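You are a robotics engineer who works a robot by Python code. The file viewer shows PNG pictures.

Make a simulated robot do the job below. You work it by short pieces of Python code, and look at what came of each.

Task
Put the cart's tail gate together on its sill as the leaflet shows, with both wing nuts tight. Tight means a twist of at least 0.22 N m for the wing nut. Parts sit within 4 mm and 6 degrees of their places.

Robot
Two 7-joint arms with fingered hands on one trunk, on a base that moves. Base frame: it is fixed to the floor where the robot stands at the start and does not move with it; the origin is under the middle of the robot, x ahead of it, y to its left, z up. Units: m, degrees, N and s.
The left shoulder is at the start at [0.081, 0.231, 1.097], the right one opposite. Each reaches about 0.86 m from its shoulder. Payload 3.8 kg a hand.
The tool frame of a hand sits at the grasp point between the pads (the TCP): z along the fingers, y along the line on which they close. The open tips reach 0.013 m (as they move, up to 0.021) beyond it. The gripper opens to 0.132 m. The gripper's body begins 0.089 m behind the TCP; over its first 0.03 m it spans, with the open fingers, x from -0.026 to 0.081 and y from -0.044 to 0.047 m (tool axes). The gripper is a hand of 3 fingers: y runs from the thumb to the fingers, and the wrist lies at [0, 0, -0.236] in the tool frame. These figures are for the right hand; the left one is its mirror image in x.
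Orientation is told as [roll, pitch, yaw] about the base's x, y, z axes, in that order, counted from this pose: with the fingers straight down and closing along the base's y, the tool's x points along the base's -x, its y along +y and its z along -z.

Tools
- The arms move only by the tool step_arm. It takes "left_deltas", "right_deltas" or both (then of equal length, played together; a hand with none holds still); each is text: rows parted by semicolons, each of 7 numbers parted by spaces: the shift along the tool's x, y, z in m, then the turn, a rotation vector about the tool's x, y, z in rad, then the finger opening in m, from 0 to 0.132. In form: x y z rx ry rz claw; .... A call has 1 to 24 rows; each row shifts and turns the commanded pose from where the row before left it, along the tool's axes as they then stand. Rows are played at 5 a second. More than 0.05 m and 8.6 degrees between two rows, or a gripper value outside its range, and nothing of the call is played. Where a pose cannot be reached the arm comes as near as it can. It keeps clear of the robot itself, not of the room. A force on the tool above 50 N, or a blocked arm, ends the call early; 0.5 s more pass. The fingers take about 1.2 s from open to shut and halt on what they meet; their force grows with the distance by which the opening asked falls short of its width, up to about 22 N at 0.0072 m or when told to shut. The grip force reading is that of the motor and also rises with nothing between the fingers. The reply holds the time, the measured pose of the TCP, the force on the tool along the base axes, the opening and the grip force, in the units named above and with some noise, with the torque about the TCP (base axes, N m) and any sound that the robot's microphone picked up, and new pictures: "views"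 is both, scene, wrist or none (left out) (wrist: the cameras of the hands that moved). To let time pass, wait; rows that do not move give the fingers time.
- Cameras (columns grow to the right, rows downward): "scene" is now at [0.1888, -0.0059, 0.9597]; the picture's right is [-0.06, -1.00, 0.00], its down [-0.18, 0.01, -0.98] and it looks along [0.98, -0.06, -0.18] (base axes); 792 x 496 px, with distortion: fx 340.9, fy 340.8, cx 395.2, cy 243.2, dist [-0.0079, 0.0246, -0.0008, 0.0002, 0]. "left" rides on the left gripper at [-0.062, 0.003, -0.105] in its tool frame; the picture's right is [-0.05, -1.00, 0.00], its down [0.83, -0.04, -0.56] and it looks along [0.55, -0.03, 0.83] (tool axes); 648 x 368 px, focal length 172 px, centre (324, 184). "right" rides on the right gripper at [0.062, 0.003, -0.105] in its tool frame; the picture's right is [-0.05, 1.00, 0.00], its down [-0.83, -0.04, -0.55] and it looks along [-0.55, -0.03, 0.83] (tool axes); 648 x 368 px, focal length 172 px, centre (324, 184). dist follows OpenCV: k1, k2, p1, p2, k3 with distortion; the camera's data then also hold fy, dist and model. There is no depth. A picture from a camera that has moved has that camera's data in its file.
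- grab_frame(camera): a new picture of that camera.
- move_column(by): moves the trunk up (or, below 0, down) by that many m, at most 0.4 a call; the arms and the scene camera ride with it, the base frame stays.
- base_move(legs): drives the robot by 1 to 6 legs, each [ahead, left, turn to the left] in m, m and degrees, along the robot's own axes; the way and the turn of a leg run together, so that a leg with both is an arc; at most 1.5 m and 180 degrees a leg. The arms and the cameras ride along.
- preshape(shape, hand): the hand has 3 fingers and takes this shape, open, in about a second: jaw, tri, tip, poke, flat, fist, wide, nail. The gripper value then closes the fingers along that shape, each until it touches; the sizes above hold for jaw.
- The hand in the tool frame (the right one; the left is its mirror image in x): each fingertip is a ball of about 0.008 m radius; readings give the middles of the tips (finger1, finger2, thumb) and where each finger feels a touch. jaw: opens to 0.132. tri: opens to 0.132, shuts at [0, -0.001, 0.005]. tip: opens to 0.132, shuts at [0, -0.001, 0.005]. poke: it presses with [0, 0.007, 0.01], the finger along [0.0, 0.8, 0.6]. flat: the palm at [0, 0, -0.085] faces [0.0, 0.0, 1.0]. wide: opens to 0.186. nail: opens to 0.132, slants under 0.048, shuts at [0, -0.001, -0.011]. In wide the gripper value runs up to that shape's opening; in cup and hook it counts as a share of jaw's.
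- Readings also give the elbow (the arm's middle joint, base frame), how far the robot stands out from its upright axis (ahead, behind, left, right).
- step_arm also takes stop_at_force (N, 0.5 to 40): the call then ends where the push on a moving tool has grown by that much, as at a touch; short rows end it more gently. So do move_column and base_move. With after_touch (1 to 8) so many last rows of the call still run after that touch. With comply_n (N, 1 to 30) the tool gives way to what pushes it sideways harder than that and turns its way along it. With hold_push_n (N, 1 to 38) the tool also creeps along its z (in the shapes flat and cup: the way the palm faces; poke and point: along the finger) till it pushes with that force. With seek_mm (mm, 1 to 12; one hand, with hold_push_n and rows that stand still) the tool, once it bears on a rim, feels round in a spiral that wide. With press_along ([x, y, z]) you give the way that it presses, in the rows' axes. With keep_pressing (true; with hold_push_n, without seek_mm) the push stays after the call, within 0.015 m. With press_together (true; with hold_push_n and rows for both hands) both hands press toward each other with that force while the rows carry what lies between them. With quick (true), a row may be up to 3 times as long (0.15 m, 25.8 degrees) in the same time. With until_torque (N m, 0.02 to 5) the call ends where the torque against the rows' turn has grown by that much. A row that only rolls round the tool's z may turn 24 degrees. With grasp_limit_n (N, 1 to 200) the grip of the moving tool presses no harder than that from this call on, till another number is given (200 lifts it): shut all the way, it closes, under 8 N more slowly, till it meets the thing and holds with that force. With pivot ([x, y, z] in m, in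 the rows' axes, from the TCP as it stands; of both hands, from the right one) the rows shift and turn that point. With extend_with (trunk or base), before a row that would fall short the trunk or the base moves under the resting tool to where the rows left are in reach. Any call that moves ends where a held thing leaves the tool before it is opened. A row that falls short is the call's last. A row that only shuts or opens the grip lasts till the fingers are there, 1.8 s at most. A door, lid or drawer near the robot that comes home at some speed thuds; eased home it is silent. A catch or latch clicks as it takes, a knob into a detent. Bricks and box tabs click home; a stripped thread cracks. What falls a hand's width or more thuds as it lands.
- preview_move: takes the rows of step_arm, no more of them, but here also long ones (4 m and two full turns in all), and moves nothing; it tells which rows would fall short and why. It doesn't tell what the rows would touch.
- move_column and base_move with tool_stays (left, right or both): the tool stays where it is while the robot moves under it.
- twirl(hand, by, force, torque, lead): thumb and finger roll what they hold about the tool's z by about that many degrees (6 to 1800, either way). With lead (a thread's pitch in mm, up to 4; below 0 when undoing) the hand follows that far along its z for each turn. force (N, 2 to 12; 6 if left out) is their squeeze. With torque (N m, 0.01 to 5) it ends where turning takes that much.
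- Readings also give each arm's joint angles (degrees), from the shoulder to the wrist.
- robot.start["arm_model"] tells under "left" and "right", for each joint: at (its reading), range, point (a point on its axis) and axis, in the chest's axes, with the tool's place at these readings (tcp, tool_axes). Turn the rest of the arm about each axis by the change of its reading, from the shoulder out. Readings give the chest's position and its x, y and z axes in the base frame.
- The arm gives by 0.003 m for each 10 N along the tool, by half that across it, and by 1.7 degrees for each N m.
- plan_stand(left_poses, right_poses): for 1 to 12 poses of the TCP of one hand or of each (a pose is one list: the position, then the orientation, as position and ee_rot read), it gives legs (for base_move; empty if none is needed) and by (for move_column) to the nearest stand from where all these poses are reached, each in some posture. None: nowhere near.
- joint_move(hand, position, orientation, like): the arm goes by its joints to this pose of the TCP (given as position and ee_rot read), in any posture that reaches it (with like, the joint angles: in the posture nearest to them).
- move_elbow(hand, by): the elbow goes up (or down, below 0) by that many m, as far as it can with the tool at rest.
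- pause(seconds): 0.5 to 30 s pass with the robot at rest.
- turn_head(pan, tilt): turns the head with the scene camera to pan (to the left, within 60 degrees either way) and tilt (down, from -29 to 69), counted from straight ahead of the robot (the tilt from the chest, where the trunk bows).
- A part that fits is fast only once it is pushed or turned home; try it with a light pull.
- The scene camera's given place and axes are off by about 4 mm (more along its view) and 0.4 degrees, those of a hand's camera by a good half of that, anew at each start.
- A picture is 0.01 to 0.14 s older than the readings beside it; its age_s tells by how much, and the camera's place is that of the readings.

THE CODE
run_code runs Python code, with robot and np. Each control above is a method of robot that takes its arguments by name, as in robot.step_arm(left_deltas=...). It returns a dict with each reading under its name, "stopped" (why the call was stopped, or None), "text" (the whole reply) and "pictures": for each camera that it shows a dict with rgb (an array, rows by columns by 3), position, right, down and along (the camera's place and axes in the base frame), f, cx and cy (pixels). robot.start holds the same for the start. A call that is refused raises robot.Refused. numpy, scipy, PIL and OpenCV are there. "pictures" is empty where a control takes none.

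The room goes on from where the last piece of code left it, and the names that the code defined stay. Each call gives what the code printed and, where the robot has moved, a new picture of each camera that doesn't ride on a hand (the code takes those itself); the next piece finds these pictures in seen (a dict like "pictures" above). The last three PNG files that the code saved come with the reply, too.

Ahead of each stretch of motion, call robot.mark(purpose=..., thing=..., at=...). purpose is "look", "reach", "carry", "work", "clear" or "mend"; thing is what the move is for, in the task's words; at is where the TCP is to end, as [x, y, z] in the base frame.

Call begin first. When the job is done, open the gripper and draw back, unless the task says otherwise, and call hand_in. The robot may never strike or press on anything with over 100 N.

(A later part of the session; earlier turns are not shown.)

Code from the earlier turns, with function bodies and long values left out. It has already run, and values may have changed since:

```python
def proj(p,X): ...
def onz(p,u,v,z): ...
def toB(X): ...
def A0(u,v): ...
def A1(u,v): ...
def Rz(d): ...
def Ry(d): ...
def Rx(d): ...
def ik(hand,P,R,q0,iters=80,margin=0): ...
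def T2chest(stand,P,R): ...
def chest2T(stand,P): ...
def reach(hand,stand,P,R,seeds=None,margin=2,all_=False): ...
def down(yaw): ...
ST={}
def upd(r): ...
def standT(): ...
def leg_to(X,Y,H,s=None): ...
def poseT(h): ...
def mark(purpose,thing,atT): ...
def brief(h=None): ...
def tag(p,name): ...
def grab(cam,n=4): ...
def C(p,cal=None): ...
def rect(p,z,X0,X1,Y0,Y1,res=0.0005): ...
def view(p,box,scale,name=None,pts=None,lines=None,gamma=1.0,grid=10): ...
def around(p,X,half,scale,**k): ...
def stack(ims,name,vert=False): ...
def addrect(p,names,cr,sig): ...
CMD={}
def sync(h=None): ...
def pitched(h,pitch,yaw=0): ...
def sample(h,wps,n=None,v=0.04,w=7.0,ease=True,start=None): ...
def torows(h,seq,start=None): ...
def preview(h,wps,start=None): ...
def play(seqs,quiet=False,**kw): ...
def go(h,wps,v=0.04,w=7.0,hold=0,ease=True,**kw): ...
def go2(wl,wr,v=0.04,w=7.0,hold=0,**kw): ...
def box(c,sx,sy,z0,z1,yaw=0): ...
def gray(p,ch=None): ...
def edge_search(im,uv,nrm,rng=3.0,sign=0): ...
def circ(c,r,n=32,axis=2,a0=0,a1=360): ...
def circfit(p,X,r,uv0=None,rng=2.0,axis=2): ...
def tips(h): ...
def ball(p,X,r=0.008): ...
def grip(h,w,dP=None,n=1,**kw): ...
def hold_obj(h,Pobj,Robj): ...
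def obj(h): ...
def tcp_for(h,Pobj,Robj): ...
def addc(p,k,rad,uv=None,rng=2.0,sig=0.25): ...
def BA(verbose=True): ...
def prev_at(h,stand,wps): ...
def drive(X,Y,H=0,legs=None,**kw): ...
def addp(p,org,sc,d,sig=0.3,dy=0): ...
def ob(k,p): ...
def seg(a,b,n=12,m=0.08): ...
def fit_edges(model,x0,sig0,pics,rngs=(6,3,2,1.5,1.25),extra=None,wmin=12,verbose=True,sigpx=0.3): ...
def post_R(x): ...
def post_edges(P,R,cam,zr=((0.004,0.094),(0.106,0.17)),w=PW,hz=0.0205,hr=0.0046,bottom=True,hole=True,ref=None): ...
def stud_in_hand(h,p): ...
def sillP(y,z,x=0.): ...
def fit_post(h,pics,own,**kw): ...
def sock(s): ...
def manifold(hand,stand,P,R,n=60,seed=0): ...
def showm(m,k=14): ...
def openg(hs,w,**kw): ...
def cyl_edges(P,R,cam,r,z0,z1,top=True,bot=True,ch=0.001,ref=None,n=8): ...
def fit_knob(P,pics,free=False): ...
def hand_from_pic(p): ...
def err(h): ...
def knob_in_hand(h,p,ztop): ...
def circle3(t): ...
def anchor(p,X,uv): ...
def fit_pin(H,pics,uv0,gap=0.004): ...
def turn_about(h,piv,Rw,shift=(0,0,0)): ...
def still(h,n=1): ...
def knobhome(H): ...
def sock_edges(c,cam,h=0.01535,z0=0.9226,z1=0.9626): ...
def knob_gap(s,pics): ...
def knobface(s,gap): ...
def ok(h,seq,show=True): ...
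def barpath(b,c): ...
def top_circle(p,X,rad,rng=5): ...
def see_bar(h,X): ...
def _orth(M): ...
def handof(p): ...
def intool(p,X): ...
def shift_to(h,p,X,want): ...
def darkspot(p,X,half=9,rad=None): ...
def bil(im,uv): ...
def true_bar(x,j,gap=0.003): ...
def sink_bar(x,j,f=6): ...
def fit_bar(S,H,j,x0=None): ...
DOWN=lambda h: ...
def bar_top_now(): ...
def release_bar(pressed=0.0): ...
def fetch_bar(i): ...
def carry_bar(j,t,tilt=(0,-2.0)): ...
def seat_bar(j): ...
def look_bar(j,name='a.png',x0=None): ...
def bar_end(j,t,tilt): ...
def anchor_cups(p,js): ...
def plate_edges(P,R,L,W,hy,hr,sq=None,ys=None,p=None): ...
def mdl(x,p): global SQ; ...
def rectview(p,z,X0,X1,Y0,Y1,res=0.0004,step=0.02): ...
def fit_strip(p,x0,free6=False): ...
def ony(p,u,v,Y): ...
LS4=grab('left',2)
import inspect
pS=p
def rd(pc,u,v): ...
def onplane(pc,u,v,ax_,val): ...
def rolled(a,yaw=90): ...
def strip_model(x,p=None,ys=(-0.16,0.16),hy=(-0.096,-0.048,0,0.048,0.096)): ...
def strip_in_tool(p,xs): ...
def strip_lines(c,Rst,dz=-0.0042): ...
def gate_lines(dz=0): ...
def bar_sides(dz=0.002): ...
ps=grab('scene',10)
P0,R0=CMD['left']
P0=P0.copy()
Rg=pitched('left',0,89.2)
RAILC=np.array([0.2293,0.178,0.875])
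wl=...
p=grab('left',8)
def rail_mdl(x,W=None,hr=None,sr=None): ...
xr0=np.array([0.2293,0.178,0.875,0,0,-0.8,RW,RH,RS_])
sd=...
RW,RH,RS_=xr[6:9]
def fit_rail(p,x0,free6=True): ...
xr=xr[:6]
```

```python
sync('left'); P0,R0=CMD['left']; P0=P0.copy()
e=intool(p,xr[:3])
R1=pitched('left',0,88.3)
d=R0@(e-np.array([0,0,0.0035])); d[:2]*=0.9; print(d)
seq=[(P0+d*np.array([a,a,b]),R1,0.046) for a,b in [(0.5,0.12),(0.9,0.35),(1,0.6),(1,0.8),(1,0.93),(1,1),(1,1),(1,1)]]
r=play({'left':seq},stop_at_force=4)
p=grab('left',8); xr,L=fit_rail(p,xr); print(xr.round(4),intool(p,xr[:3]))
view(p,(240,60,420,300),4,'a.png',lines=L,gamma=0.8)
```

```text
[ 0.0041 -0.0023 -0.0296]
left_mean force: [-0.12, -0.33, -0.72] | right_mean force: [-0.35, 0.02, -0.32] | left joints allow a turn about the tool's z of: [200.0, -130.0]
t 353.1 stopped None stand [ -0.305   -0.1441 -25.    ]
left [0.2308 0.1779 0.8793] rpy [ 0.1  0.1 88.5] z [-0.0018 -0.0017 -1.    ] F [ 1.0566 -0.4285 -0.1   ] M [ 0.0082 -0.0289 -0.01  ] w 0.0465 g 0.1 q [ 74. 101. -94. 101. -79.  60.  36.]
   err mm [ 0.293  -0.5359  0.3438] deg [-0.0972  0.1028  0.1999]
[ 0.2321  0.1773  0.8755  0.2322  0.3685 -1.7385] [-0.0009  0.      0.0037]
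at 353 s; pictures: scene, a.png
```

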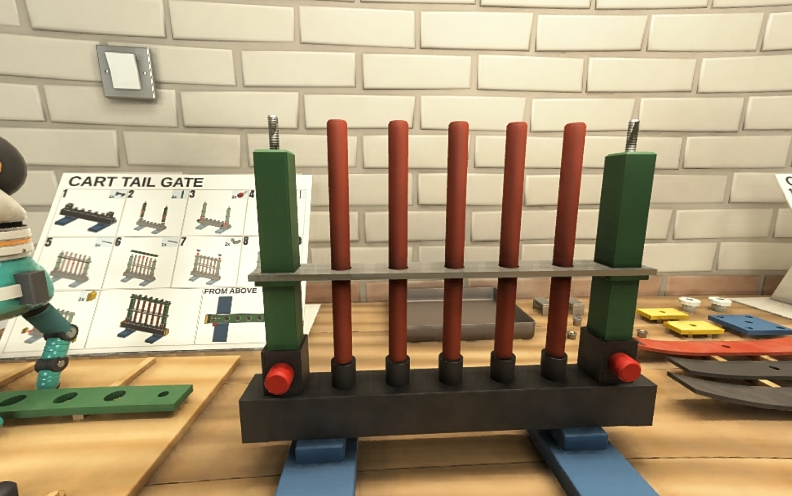

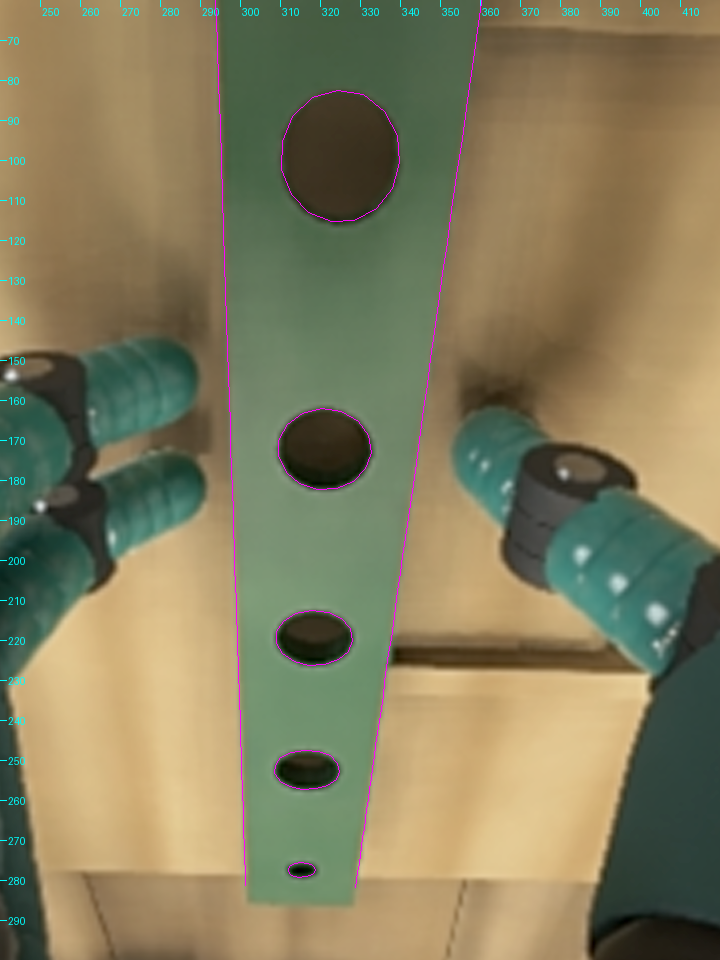

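```python
P0,R0=CMD['left']; P0=P0.copy()
P1=P0+[0,0.0007,-0.0004]
r=play({'left':[(P1,R0,0.038),(P1,R0,0.0),(P1,R0,0.0),(P1,R0,0.0),(P1,R0,0.0)]})
print(ST['left_fingertips'],ST['left_touch'])
assert ST['left_grip_force']>15
mark('carry','green top rail',sillP(0,1.14))
r=play({'left':[(P1+[0,0,d],R0,0.0) for d in (0.003,0.009,0.02,0.035,0.05)]})
print(ST['left_fingertips'],ST['left_touch'])
p=grab('left',8); P,R=poseT('left'); x0=xr.copy(); x0[:3]=P+R@np.array([0,0,0.004])
xr,L=fit_rail(p,x0); xr,L=fit_rail(p,xr); print(xr.round(4),intool(p,xr[:3]))
view(p,(240,60,420,300),4,'a.png',lines=L,gamma=0.8)
```

```text
left_mean force: [-1.09, -0.08, -0.06] | left_touch: [[-0.0116, 0.0155, 0.005], [0.0118, 0.0159, 0.0045], [-0.0001, -0.018, 0.0029]] | right_mean force: [0.0, 0.04, 0.04] | left joints allow a turn about the tool's z of: [200.0, -130.0]
t 356.1 stopped None stand [ -0.305   -0.1441 -25.    ]
left [0.2308 0.1772 0.8781] rpy [ 0.2  0.  88.5] z [-0.0035  0.0001 -1.    ] F [-0.5229 -0.3558  0.    ] M [-0.0301  0.033   0.02  ] w 0.0307 g 21.3 q [ 74. 101. -94. 101. -79.  60.  36.]
   err mm [ 0.264  -1.8677 -0.4562] deg [0.0056 0.1999 0.2   ]
[[-0.0124, 0.022, 0.0054], [0.0127, 0.0225, 0.0048], [-0.0001, -0.0235, 0.0026]] [[-0.0116, 0.0155, 0.005], [0.0118, 0.0159, 0.0045], [-0.0001, -0.018, 0.0029]]
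left_touch: [[-0.0118, 0.0155, 0.0049], [0.0118, 0.0148, 0.0059], [-0.0004, -0.0182, 0.0034]] | left joints allow a turn about the tool's z of: [200.0, -130.0]
t 358.0 stopped None stand [ -0.305   -0.1441 -25.    ]
left [0.2307 0.1767 0.9308] rpy [ 0.1  0.1 88.5] z [-0.0018 -0.0017 -1.    ] F [-0.1253 -0.659  -6.1   ] M [0.0015 0.0316 0.03  ] w 0.0307 g 22.5 q [ 77. 105. -90. 103. -77.  68.  35.]
   err mm [ 0.2077 -2.4032  2.2438] deg [-0.0972  0.1028  0.1999]
[[-0.0124, 0.022, 0.0054], [0.0127, 0.0225, 0.0048], [-0.0001, -0.0235, 0.0026]] [[-0.0118, 0.0155, 0.0049], [0.0118, 0.0148, 0.0059], [-0.0004, -0.0182, 0.0034]]
[ 0.2324  0.1779  0.9268 -0.1446  0.0871 -1.7285] [-0.0012 -0.0011  0.0027]
at 358 s; pictures: scene, a.png
```

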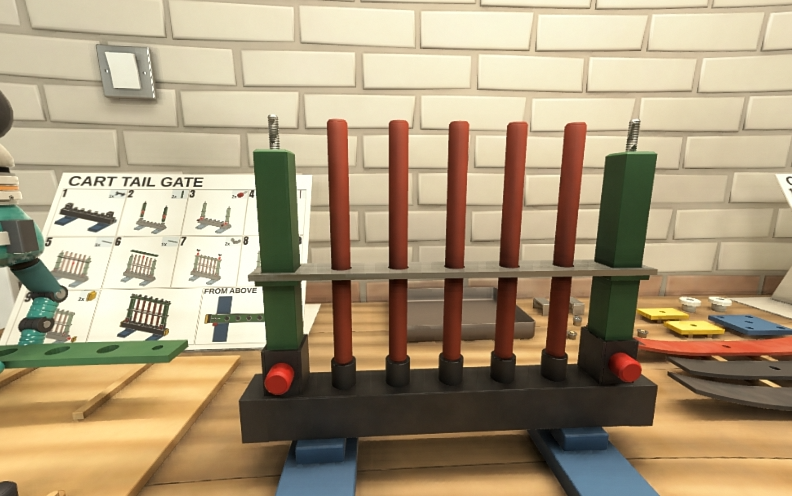

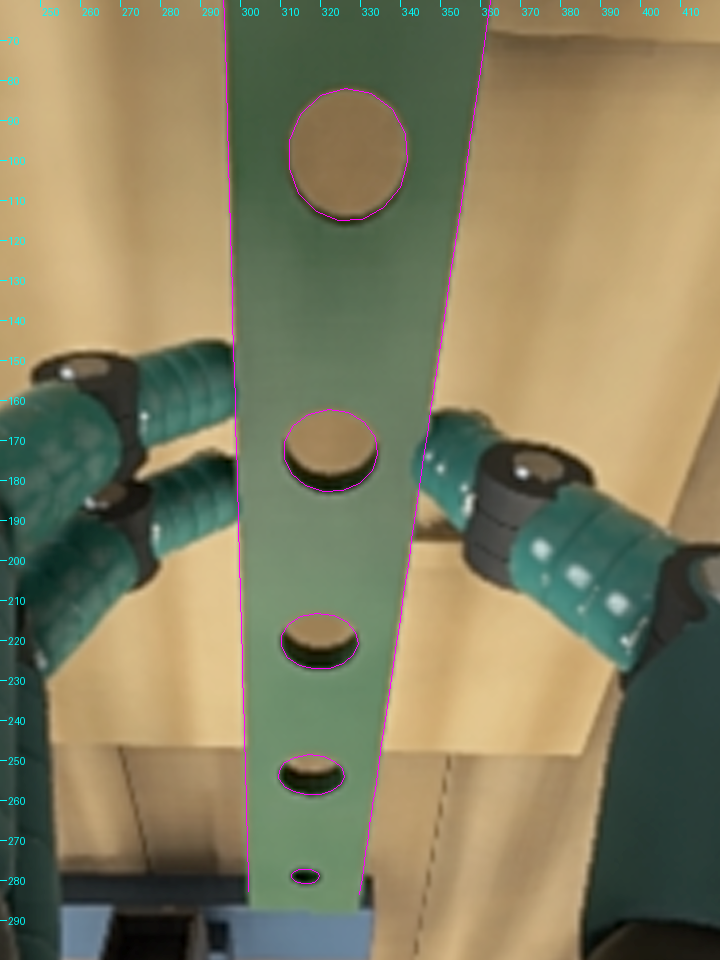

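```python
sync('left'); P0,R0=CMD['left']; P0=P0.copy()
Rl=Rx(0.1)@pitched('left',0,90.7)
G=np.array([0.1605,-0.2636,1.173])
wl=[(np.array([0.222,0.165,1.04]),R0,0.0),(np.array([0.20,0.12,1.16]),Rl,0.0),(np.array([0.18,0.03,1.198]),Rl,0.0),(np.array([0.163,-0.18,1.193]),Rl,0.0),(G,Rl,0.0)]
r=go('left',wl,v=0.03,hold=2)
print(ST['left_touch'],ST['left_mean force'])
p=grab('left',10); P,R=poseT('left')
x0=np.r_[P+R@np.array([-0.0012,-0.0011,0.003]),0,0,0.5]
xr,L=fit_rail(p,x0); xr,L=fit_rail(p,xr); print(xr.round(4),intool(p,xr[:3]))
ps=grab('scene',10)
def rail_lines(x,dz=-0.008):
    c=x[:3]; Rst=Rx(x[3])@Ry(x[4])@Rz(x[5]); L=[]
    for y,rr in [(0.096,RH),(0.048,RH),(0,RH),(-0.048,RH),(-0.096,RH),(0.1455,0.0044),(-0.1455,0.0044)]:
        L.append(np.array([c+Rst@np.array([rr*np.cos(a),y+rr*np.sin(a),dz]) for a in np.linspace(0,2*np.pi,25)]))
    L.append(np.array([c+Rst@np.array([a*0.017,b*0.1665,dz]) for a,b in [(-1,-1),(1,-1),(1,1),(-1,1),(-1,-1)]]))
    return L
def showrail():
    LL=rail_lines(xr)+gate_lines(0.002)
    i1=view(ps,(225,75,460,160),7,None,lines=LL,gamma=0.7); i2=view(ps,(455,75,690,160),7,None,lines=LL,gamma=0.7); stack([i1,i2],'a.png',vert=True)
    i1=view(p,(295,65,355,125),10,None,lines=gate_lines(0.002),gamma=0.6); i2=view(p,(295,150,345,230),10,None,lines=gate_lines(0.002)+bar_sides(),gamma=0.6); i3=view(p,(295,235,345,300),10,None,lines=gate_lines(0.002)+bar_sides(),gamma=0.6); stack([i1,i2,i3],'b.png')
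showrail()
```

```text
left_mean force: [-0.26, -0.17, -6.27] | left_touch: [[-0.0119, 0.0165, 0.0054], [0.0121, 0.0158, 0.0047], [-0.0003, -0.0183, 0.0034]] | right_mean force: [-0.12, -0.1, -0.13] | left joints allow a turn about the tool's z of: [260.0, -90.0]
t 362.9 stopped None stand [ -0.305   -0.1441 -25.    ]
left [ 0.1594 -0.2622  1.1705] rpy [ 0.2 -0.2 90.3] z [-0.0035  0.0035 -1.    ] F [ 0.0127 -0.4121 -6.2   ] M [-0.0412 -0.0013  0.02  ] w 0.0304 g 21.5 q [113.  47. -72.  80. -69. 103.  86.]
   err mm [-1.0849  1.3991 -2.5   ] deg [ 0.0982  0.2021 -0.3995]
[[-0.0119, 0.0165, 0.0054], [0.0121, 0.0158, 0.0047], [-0.0003, -0.0183, 0.0034]] [-0.26, -0.17, -6.27]
[ 0.1592 -0.2622  1.1657 -0.3855 -0.8691  0.0967] [-0.0009 -0.0012  0.0033]
at 363 s; pictures: scene, a.png, b.png
```

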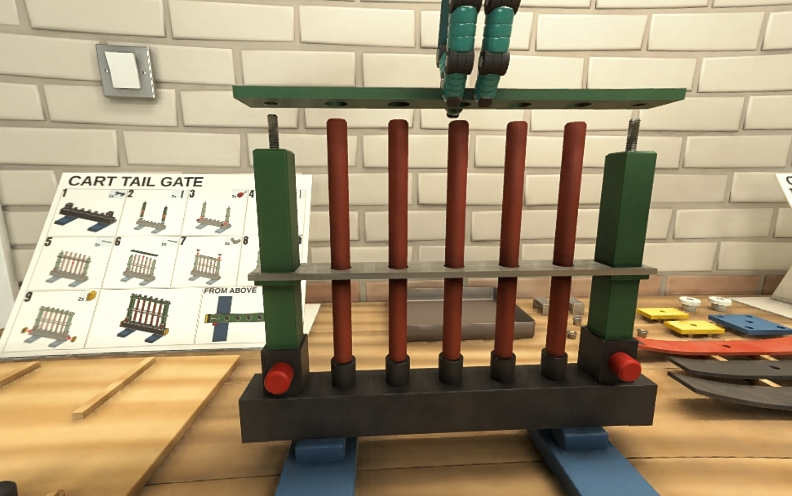

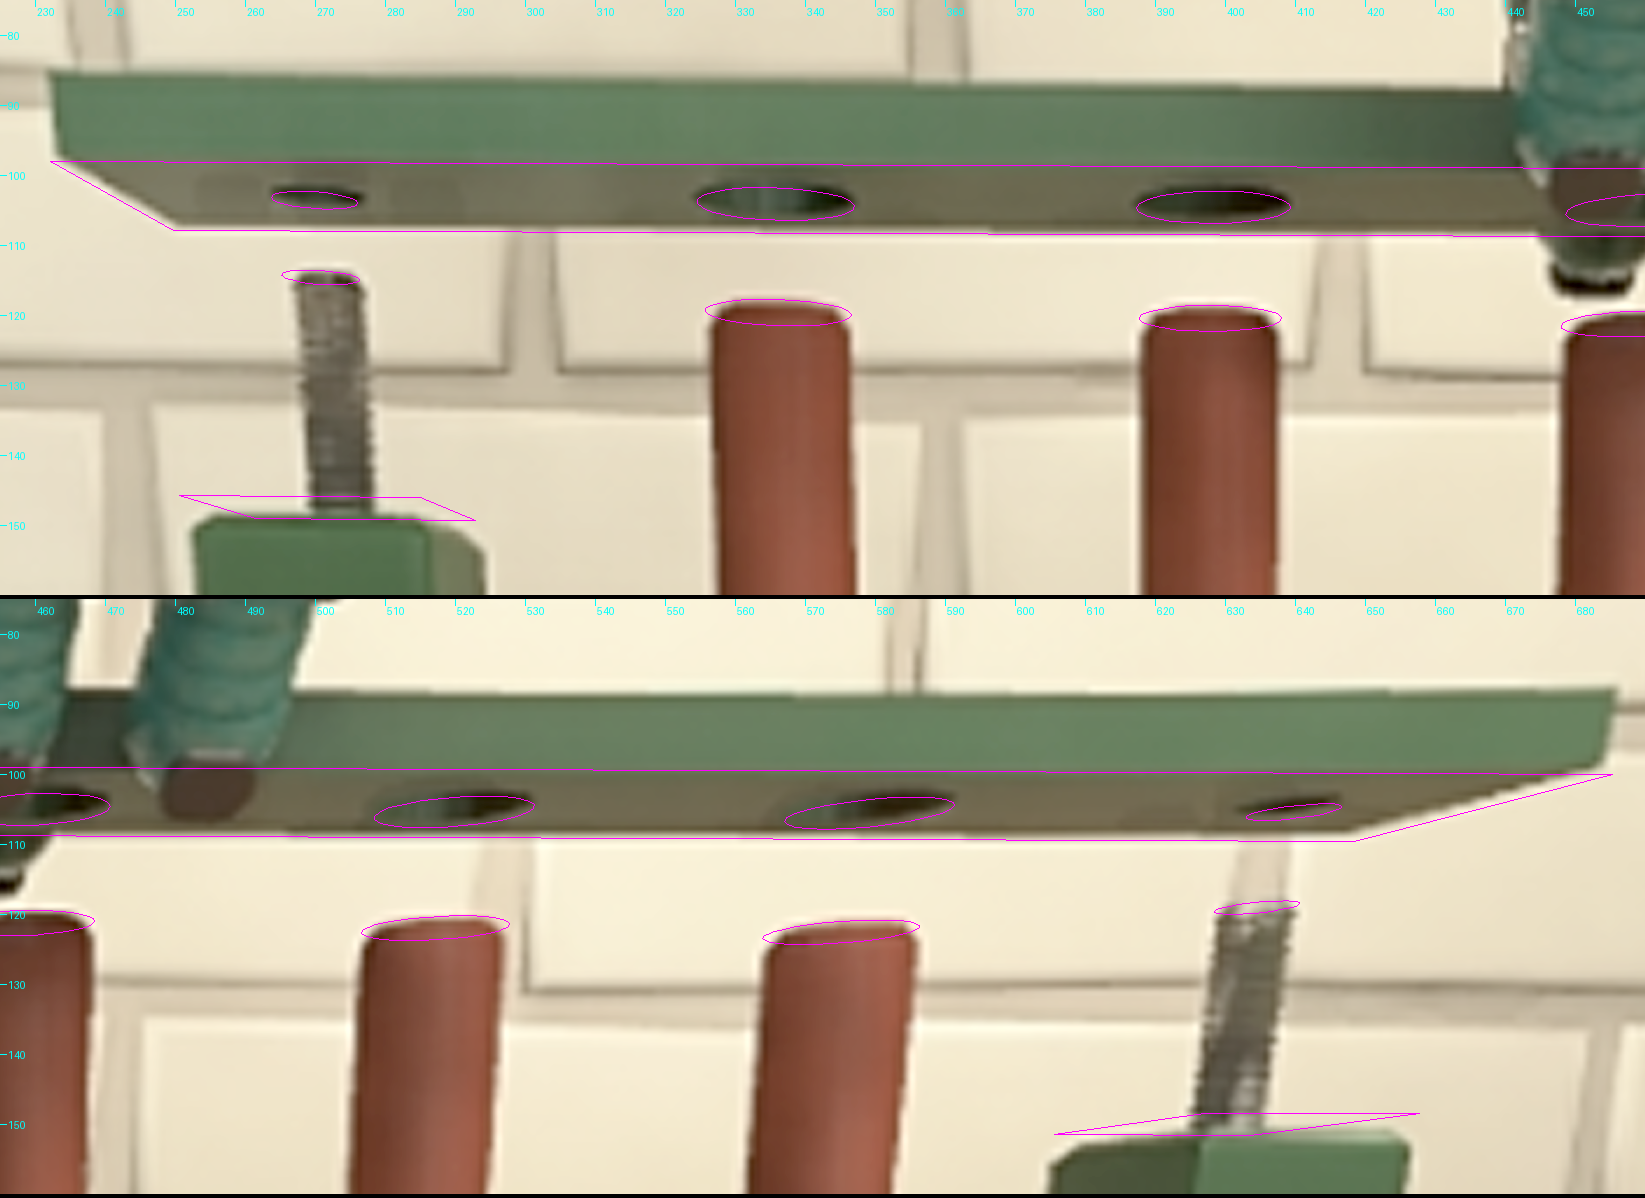

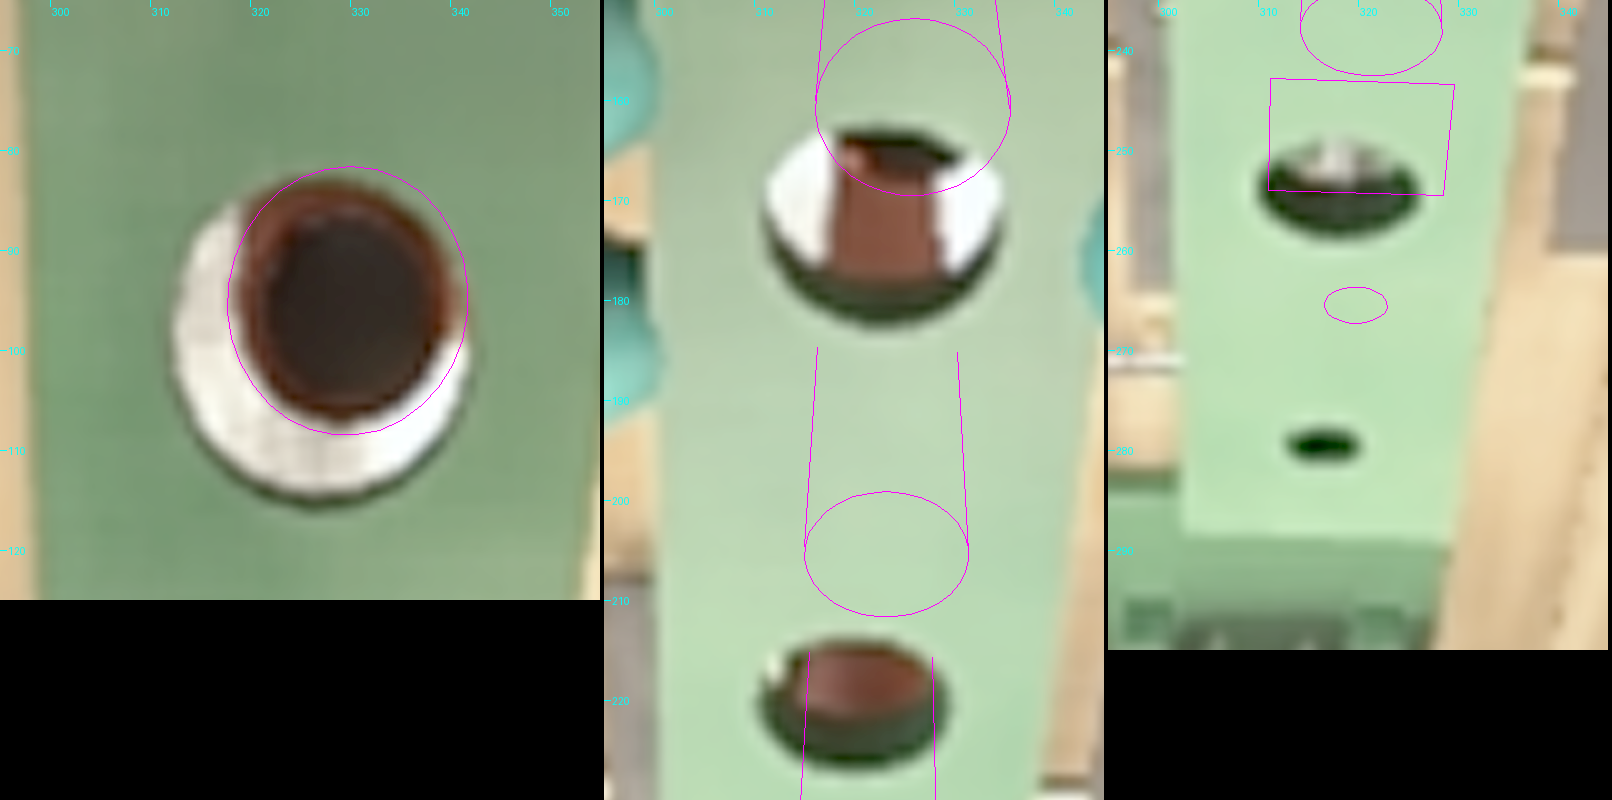

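```python
P0,R0=CMD['left']; P0=P0.copy()
R1=Rz(0.2)@Rx(0.3)@R0
d=np.array([0.0012,0.0,-0.006])
r=play({'left':[(P0+d*f,R1,0.0) for f in (0.5,0.9,1,1,1)]})
p=grab('left',12); P,R=poseT('left')
x0=xr.copy(); x0[:3]=P+R@np.array([-0.001,-0.0011,0.003])
xr,L=fit_rail(p,x0); xr,L=fit_rail(p,xr); print(xr.round(4),intool(p,xr[:3]))
ps=grab('scene',10); showrail()
```

```text
left_mean force: [-0.31, 0.01, -6.13] | left_touch: [[-0.0112, 0.0159, 0.0051], [0.0118, 0.0158, 0.0049], [-0.0004, -0.0175, 0.0029]] | right_mean force: [-0.11, -0.17, -0.21] | left joints allow a turn about the tool's z of: [260.0, -90.0]
t 364.0 stopped None stand [ -0.305   -0.1441 -25.    ]
left [ 0.1601 -0.2639  1.1649] rpy [ 0.2 -0.2 90.7] z [-0.0035  0.0034 -1.    ] F [-0.8515  0.0708 -6.    ] M [-0.0027  0.0096 -0.01  ] w 0.0304 g 21.7 q [113.  47. -73.  81. -70. 102.  87.]
   err mm [-1.6023 -0.2784 -2.1   ] deg [-0.2028  0.2021 -0.1989]
[ 0.1608 -0.2627  1.1617 -0.3551 -0.3987  0.5854] [-0.0009 -0.0012  0.0033]
at 364 s; pictures: scene, a.png, b.png
```

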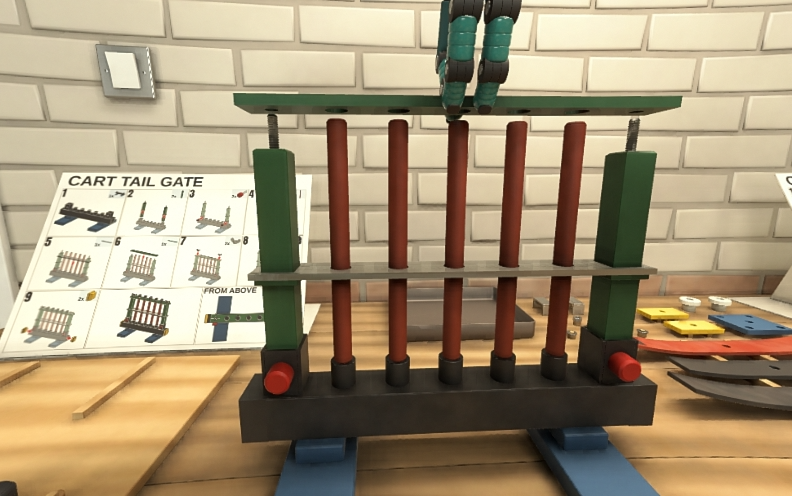

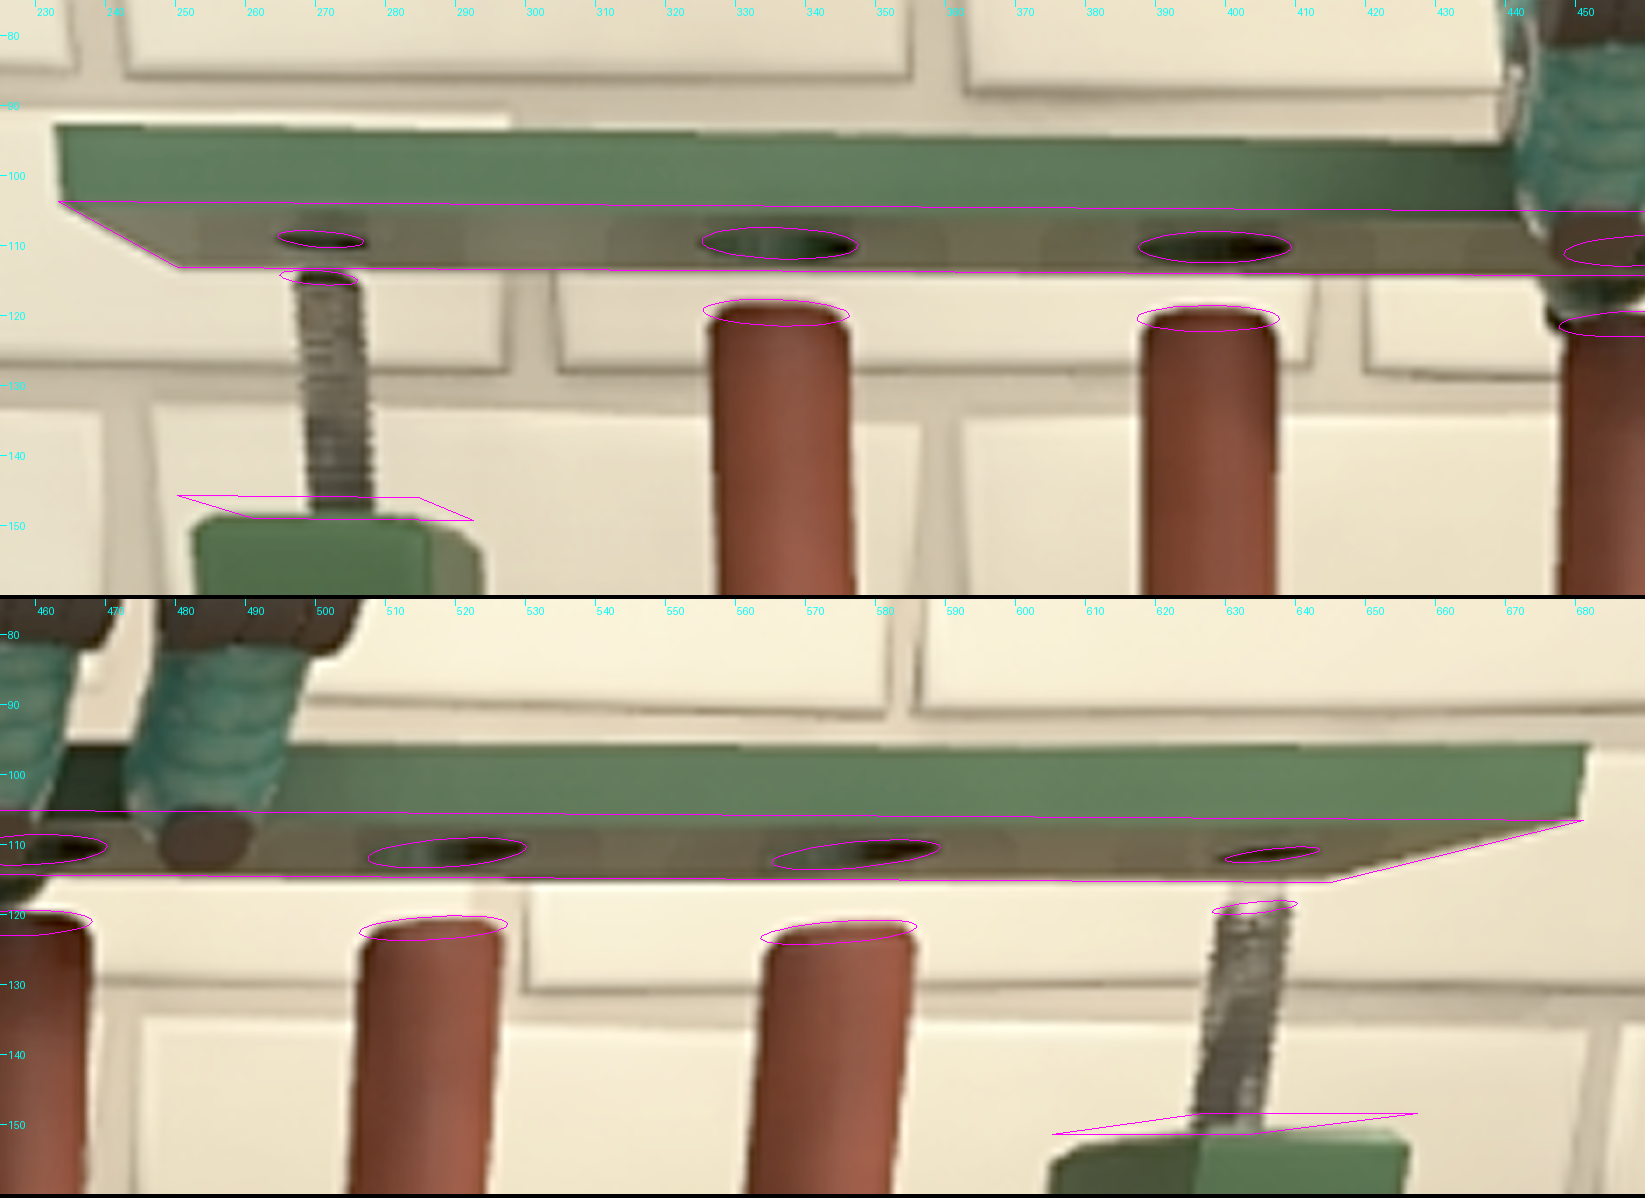

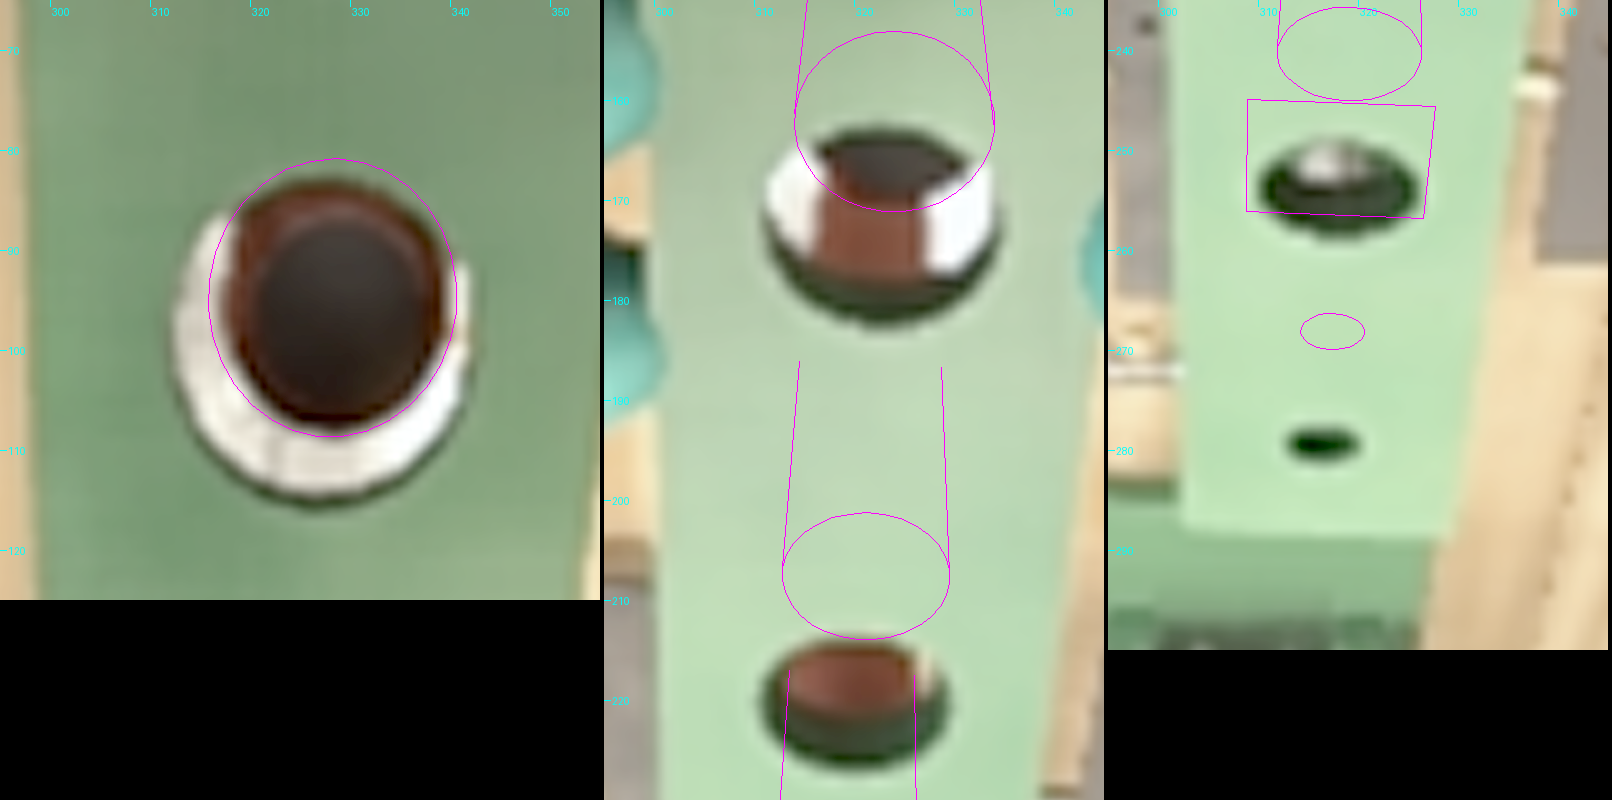

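```python
P0,R0=CMD['left']; P0=P0.copy()
Q=P0+[0.0006,0.0002,0]
r=play({'left':[(Q+[0,0,-d],R0,0.0) for d in (0.001,0.002,0.0035,0.005,0.0065,0.008,0.0095,0.011,0.013,0.016,0.02,0.024,0.028,0.031,0.033,0.035)]},stop_at_force=8)
print(ST['left_touch'])
p=grab('left',12); P,R=poseT('left')
x0=xr.copy(); x0[:3]=P+R@np.array([-0.001,-0.0011,0.003])
xr,L=fit_rail(p,x0); print(xr.round(4),intool(p,xr[:3]))
ps=grab('scene',10); i1=view(ps,(225,95,460,175),7,None,gamma=0.7); i2=view(ps,(455,95,690,175),7,None,gamma=0.7); stack([i1,i2],'a.png',vert=True)
```

```text
left_touch: [[-0.0122, 0.0162, 0.0048], [0.0124, 0.0157, 0.0057], [-0.0002, -0.0178, 0.0032]] | left joints allow a turn about the tool's z of: [260.0, -90.0] | stopped in row 16 (left hand): the force on the tool changed by as much as was asked; the commanded pose now lies on the row's line, as far along as the tool got
t 368.0 stopped stopped in row 16 (left hand): the force on the tool changed by as much as was asked; the commanded pose now lies on the row's line, as far along as the tool got stand [ -0.305   -0.1441 -25.    ]
left [ 0.1604 -0.2628  1.1342] rpy [ 0.2 -0.3 90.6] z [-0.0035  0.0052 -1.    ] F [-0.5792 -0.8914 -3.9   ] M [-0.0082  0.0289  0.    ] w 0.0307 g 21.9 q [110.  48. -73.  84. -71. 100.  88.]
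   err mm [0. 0. 0.] deg [0. 0. 0.]
[[-0.0122, 0.0162, 0.0048], [0.0124, 0.0157, 0.0057], [-0.0002, -0.0178, 0.0032]]
[ 0.1613 -0.2618  1.1314  0.0102 -0.0149  0.4817] [-0.0009 -0.0014  0.0029]
at 368 s; pictures: scene, a.png
```

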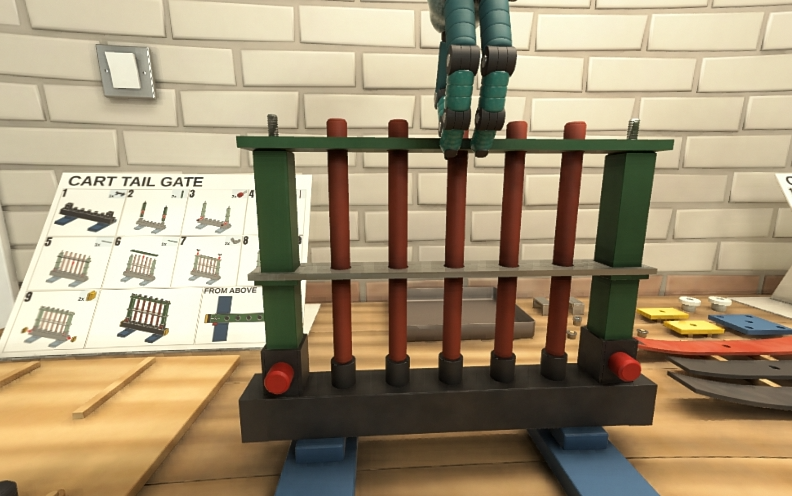

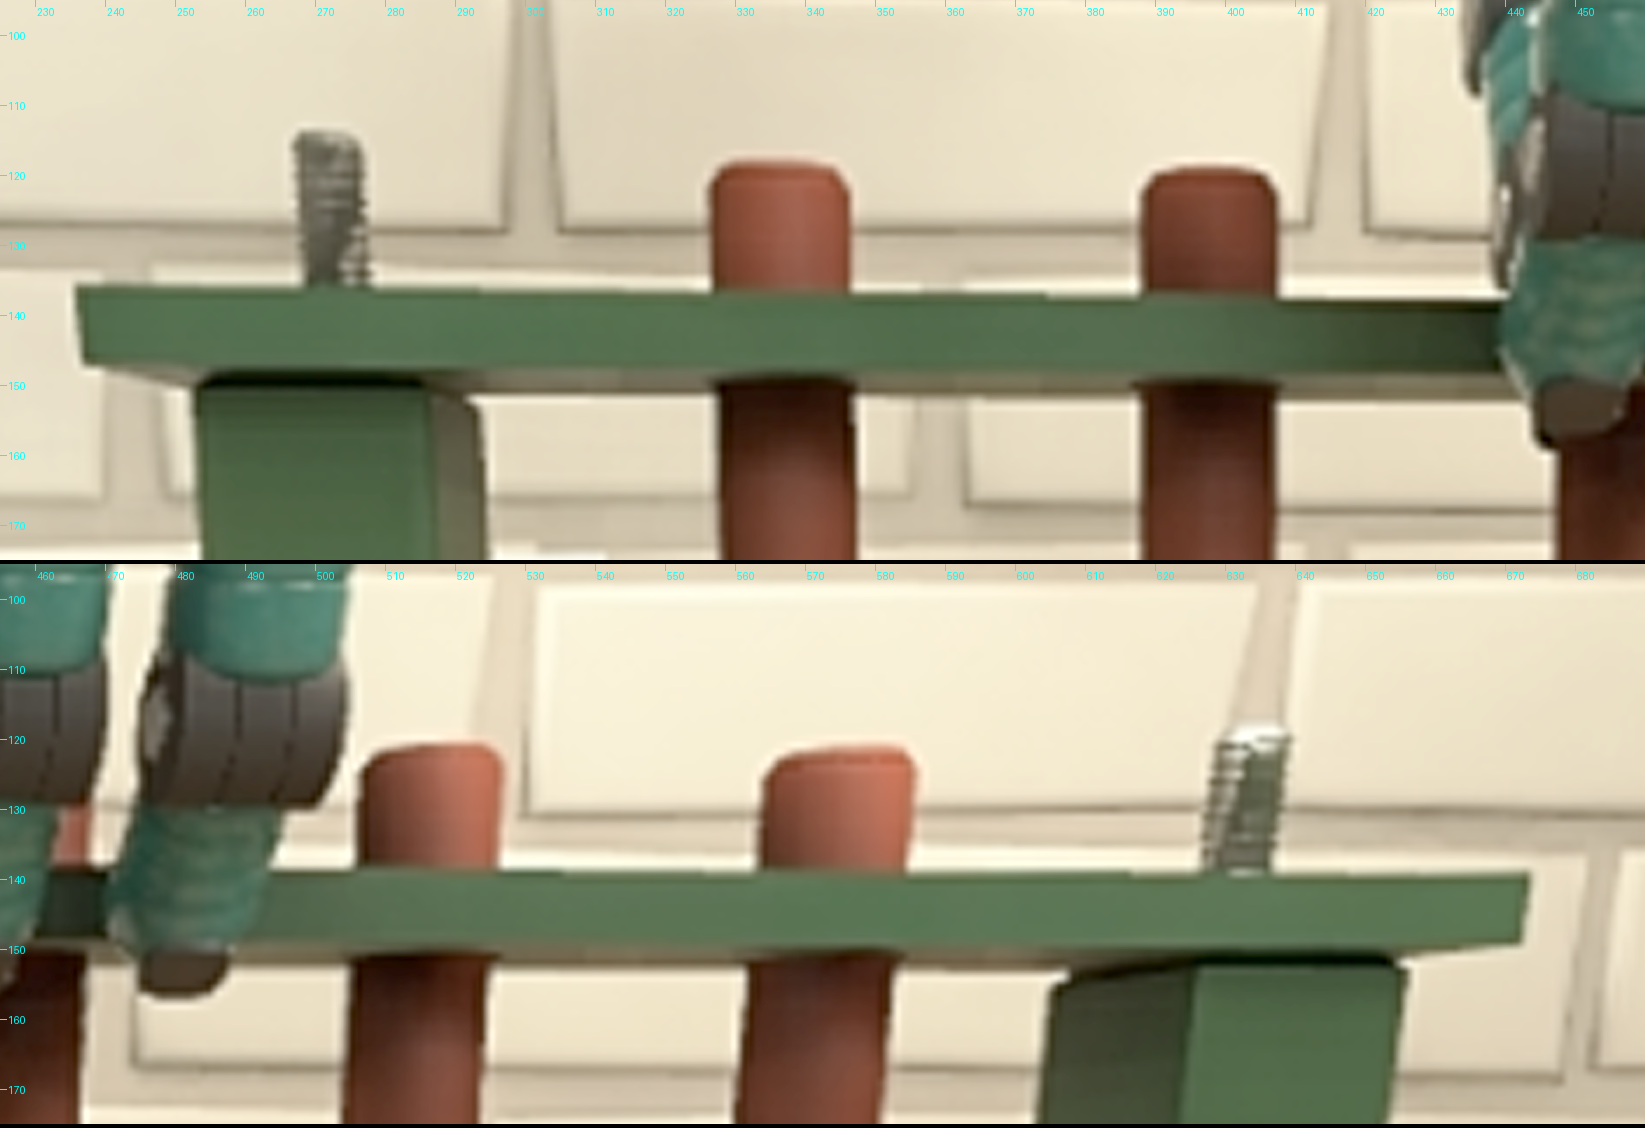

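```python
P0,R0=CMD['left']; P0=P0.copy()
mark('clear','green top rail',P0+[0,0,0.05])
r=play({'left':[(P0,R0,0.036),(P0,R0,0.044),(P0+[0,0,0.004],R0,0.05),(P0+[0,0,0.018],R0,0.05)]})
Rg=pitched('left',0,94)
NUT1=np.array([0.128,0.288,0.862])
mark('reach','wing nut',NUT1+[0,0,0.015])
wl=[(np.array([0.160,-0.235,1.185]),R0,0.046),(np.array([0.155,-0.10,1.195]),R0,0.04),(np.array([0.145,0.08,1.13]),Rg,0.034),(np.array([0.13,0.26,0.98]),Rg,0.032),(NUT1+[0,0,0.052],Rg,0.032)]
r=go('left',wl,hold=2)
p=grab('left',10); LN1=p
i1=view(p,(0,0,648,368),1.6,None); i2=view(p,(285,110,365,200),8,None); stack([i1,i2],'a.png')
```

```text
left joints allow a turn about the tool's z of: [260.0, -90.0]
t 370.0 stopped None stand [ -0.3049  -0.1441 -25.    ]
left [ 0.1617 -0.2618  1.1515] rpy [ 0.1 -0.3 90.8] z [-0.0018  0.0052 -1.    ] F [-0.1507  0.1652 -0.5   ] M [0.0096 0.0027 0.05  ] w 0.0496 g 0.0 q [112.  48. -73.  82. -70. 101.  87.]
   err mm [ 1.2527  1.082  -0.7   ] deg [ 0.0012 -0.1     0.1995]
left_mean force: [-0.05, 0.14, -0.17] | right_mean force: [0.16, -0.43, 0.1] | left joints allow a turn about the tool's z of: [200.0, -140.0]
t 373.9 stopped None stand [ -0.305   -0.1441 -25.    ]
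left [0.1274 0.2888 0.9137] rpy [-0.4 -0.1 93.7] z [ 0.0069  0.0022 -1.    ] F [-0.2887 -0.0817  0.    ] M [ 0.0343 -0.0111  0.01  ] w 0.0342 g 0.0 q [  84.  127. -109.  114.  -80.   59.   27.]
   err mm [-0.6203  0.7942 -0.3   ] deg [ 0.1266 -0.3924 -0.3003]
at 374 s; pictures: scene, a.png
```

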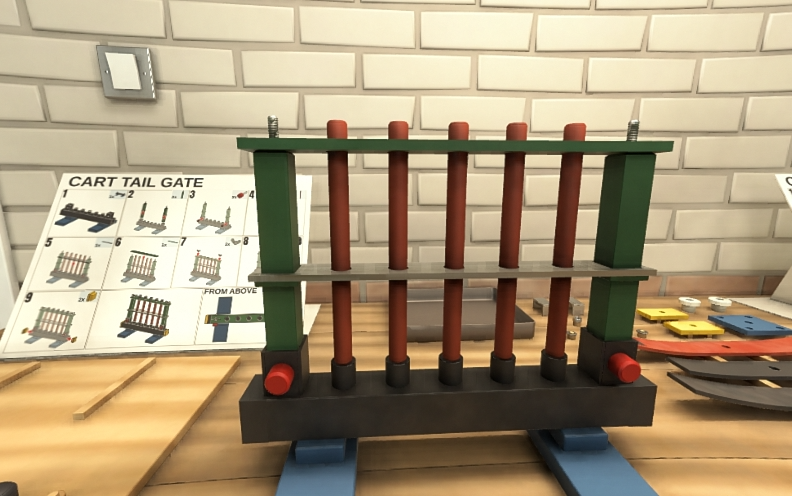

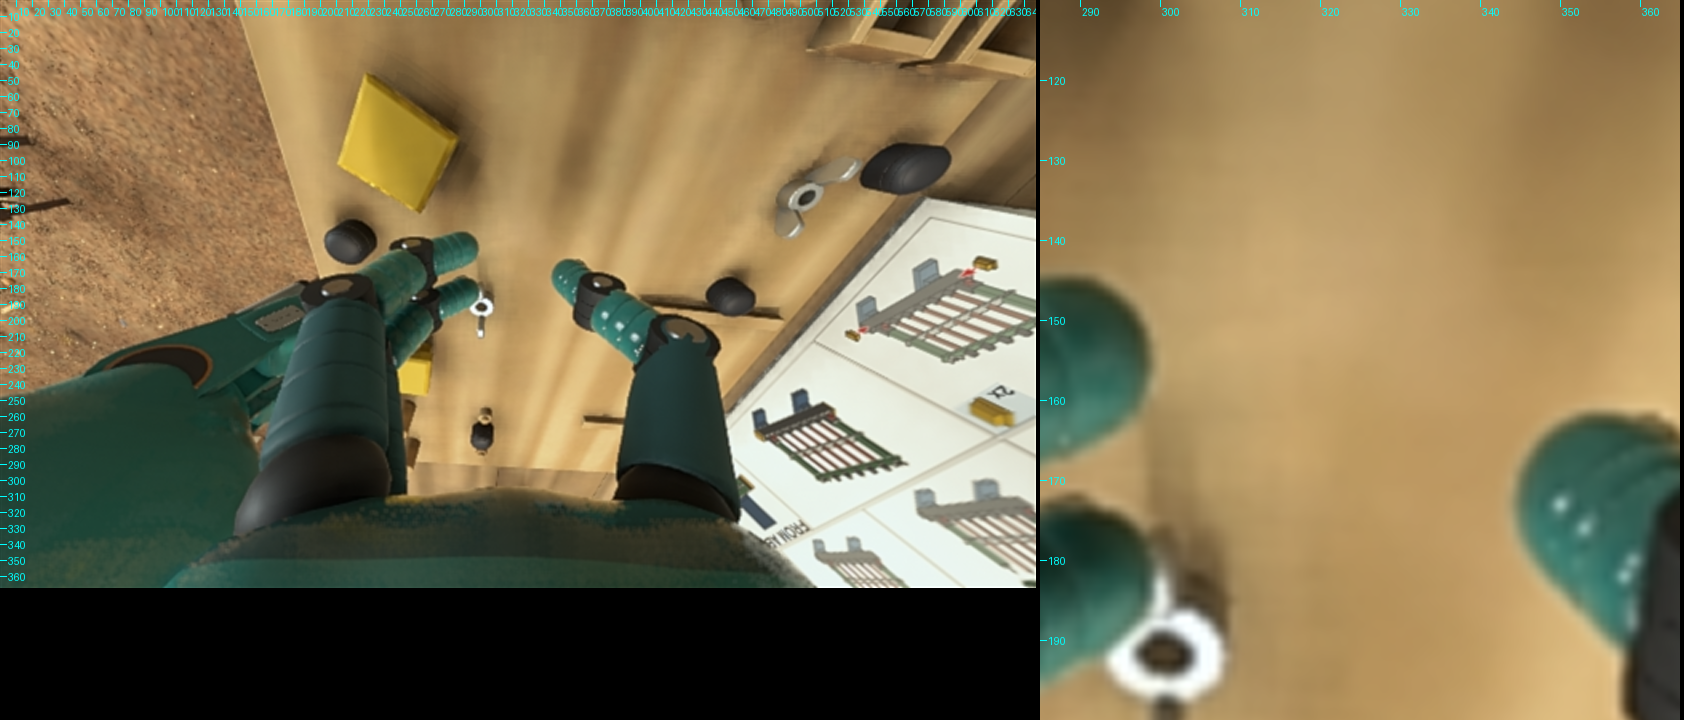

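```python
pc=C(p); print(pc['position'])
for nm,u,v,z in [('nut1',300.5,191.5,0.872),('nut2',503.5,123,0.872),('cap a',217,153,0.875),('cap b',458,186,0.875),('cap c',573,106,0.875),('cap d',301,273,0.875),('plug2',248,89,0.883),('peg',303,259,0.873)]:
    print(nm,onz(pc,u,v,z).round(4))
for nm,pp in [('pS',pS),('LS4',LS4)]:
    print(nm,C(pp)['position'].round(3),proj(C(pp),np.array([[0.128,0.288,0.872]])).round(1))
view(p,(200,130,340,290),7,'a.png',gamma=1.3)
```

```text
[0.1208 0.352  1.0174]
nut1 [0.1102 0.2436 0.872 ]
nut2 [0.274  0.3332 0.872 ]
cap a [0.0352 0.2796 0.875 ]
cap b [0.2681 0.2709 0.875 ]
cap c [0.3156 0.3518 0.875 ]
cap d [0.118  0.0923 0.875 ]
plug2 [0.0715 0.3347 0.883 ]
peg [0.1191 0.1256 0.873 ]
pS [0.154 0.286 0.977] [[271.9  61.3]]
LS4 [0.151 0.287 0.964] [[270.6  62.1]]
at 374 s; pictures: a.png
```

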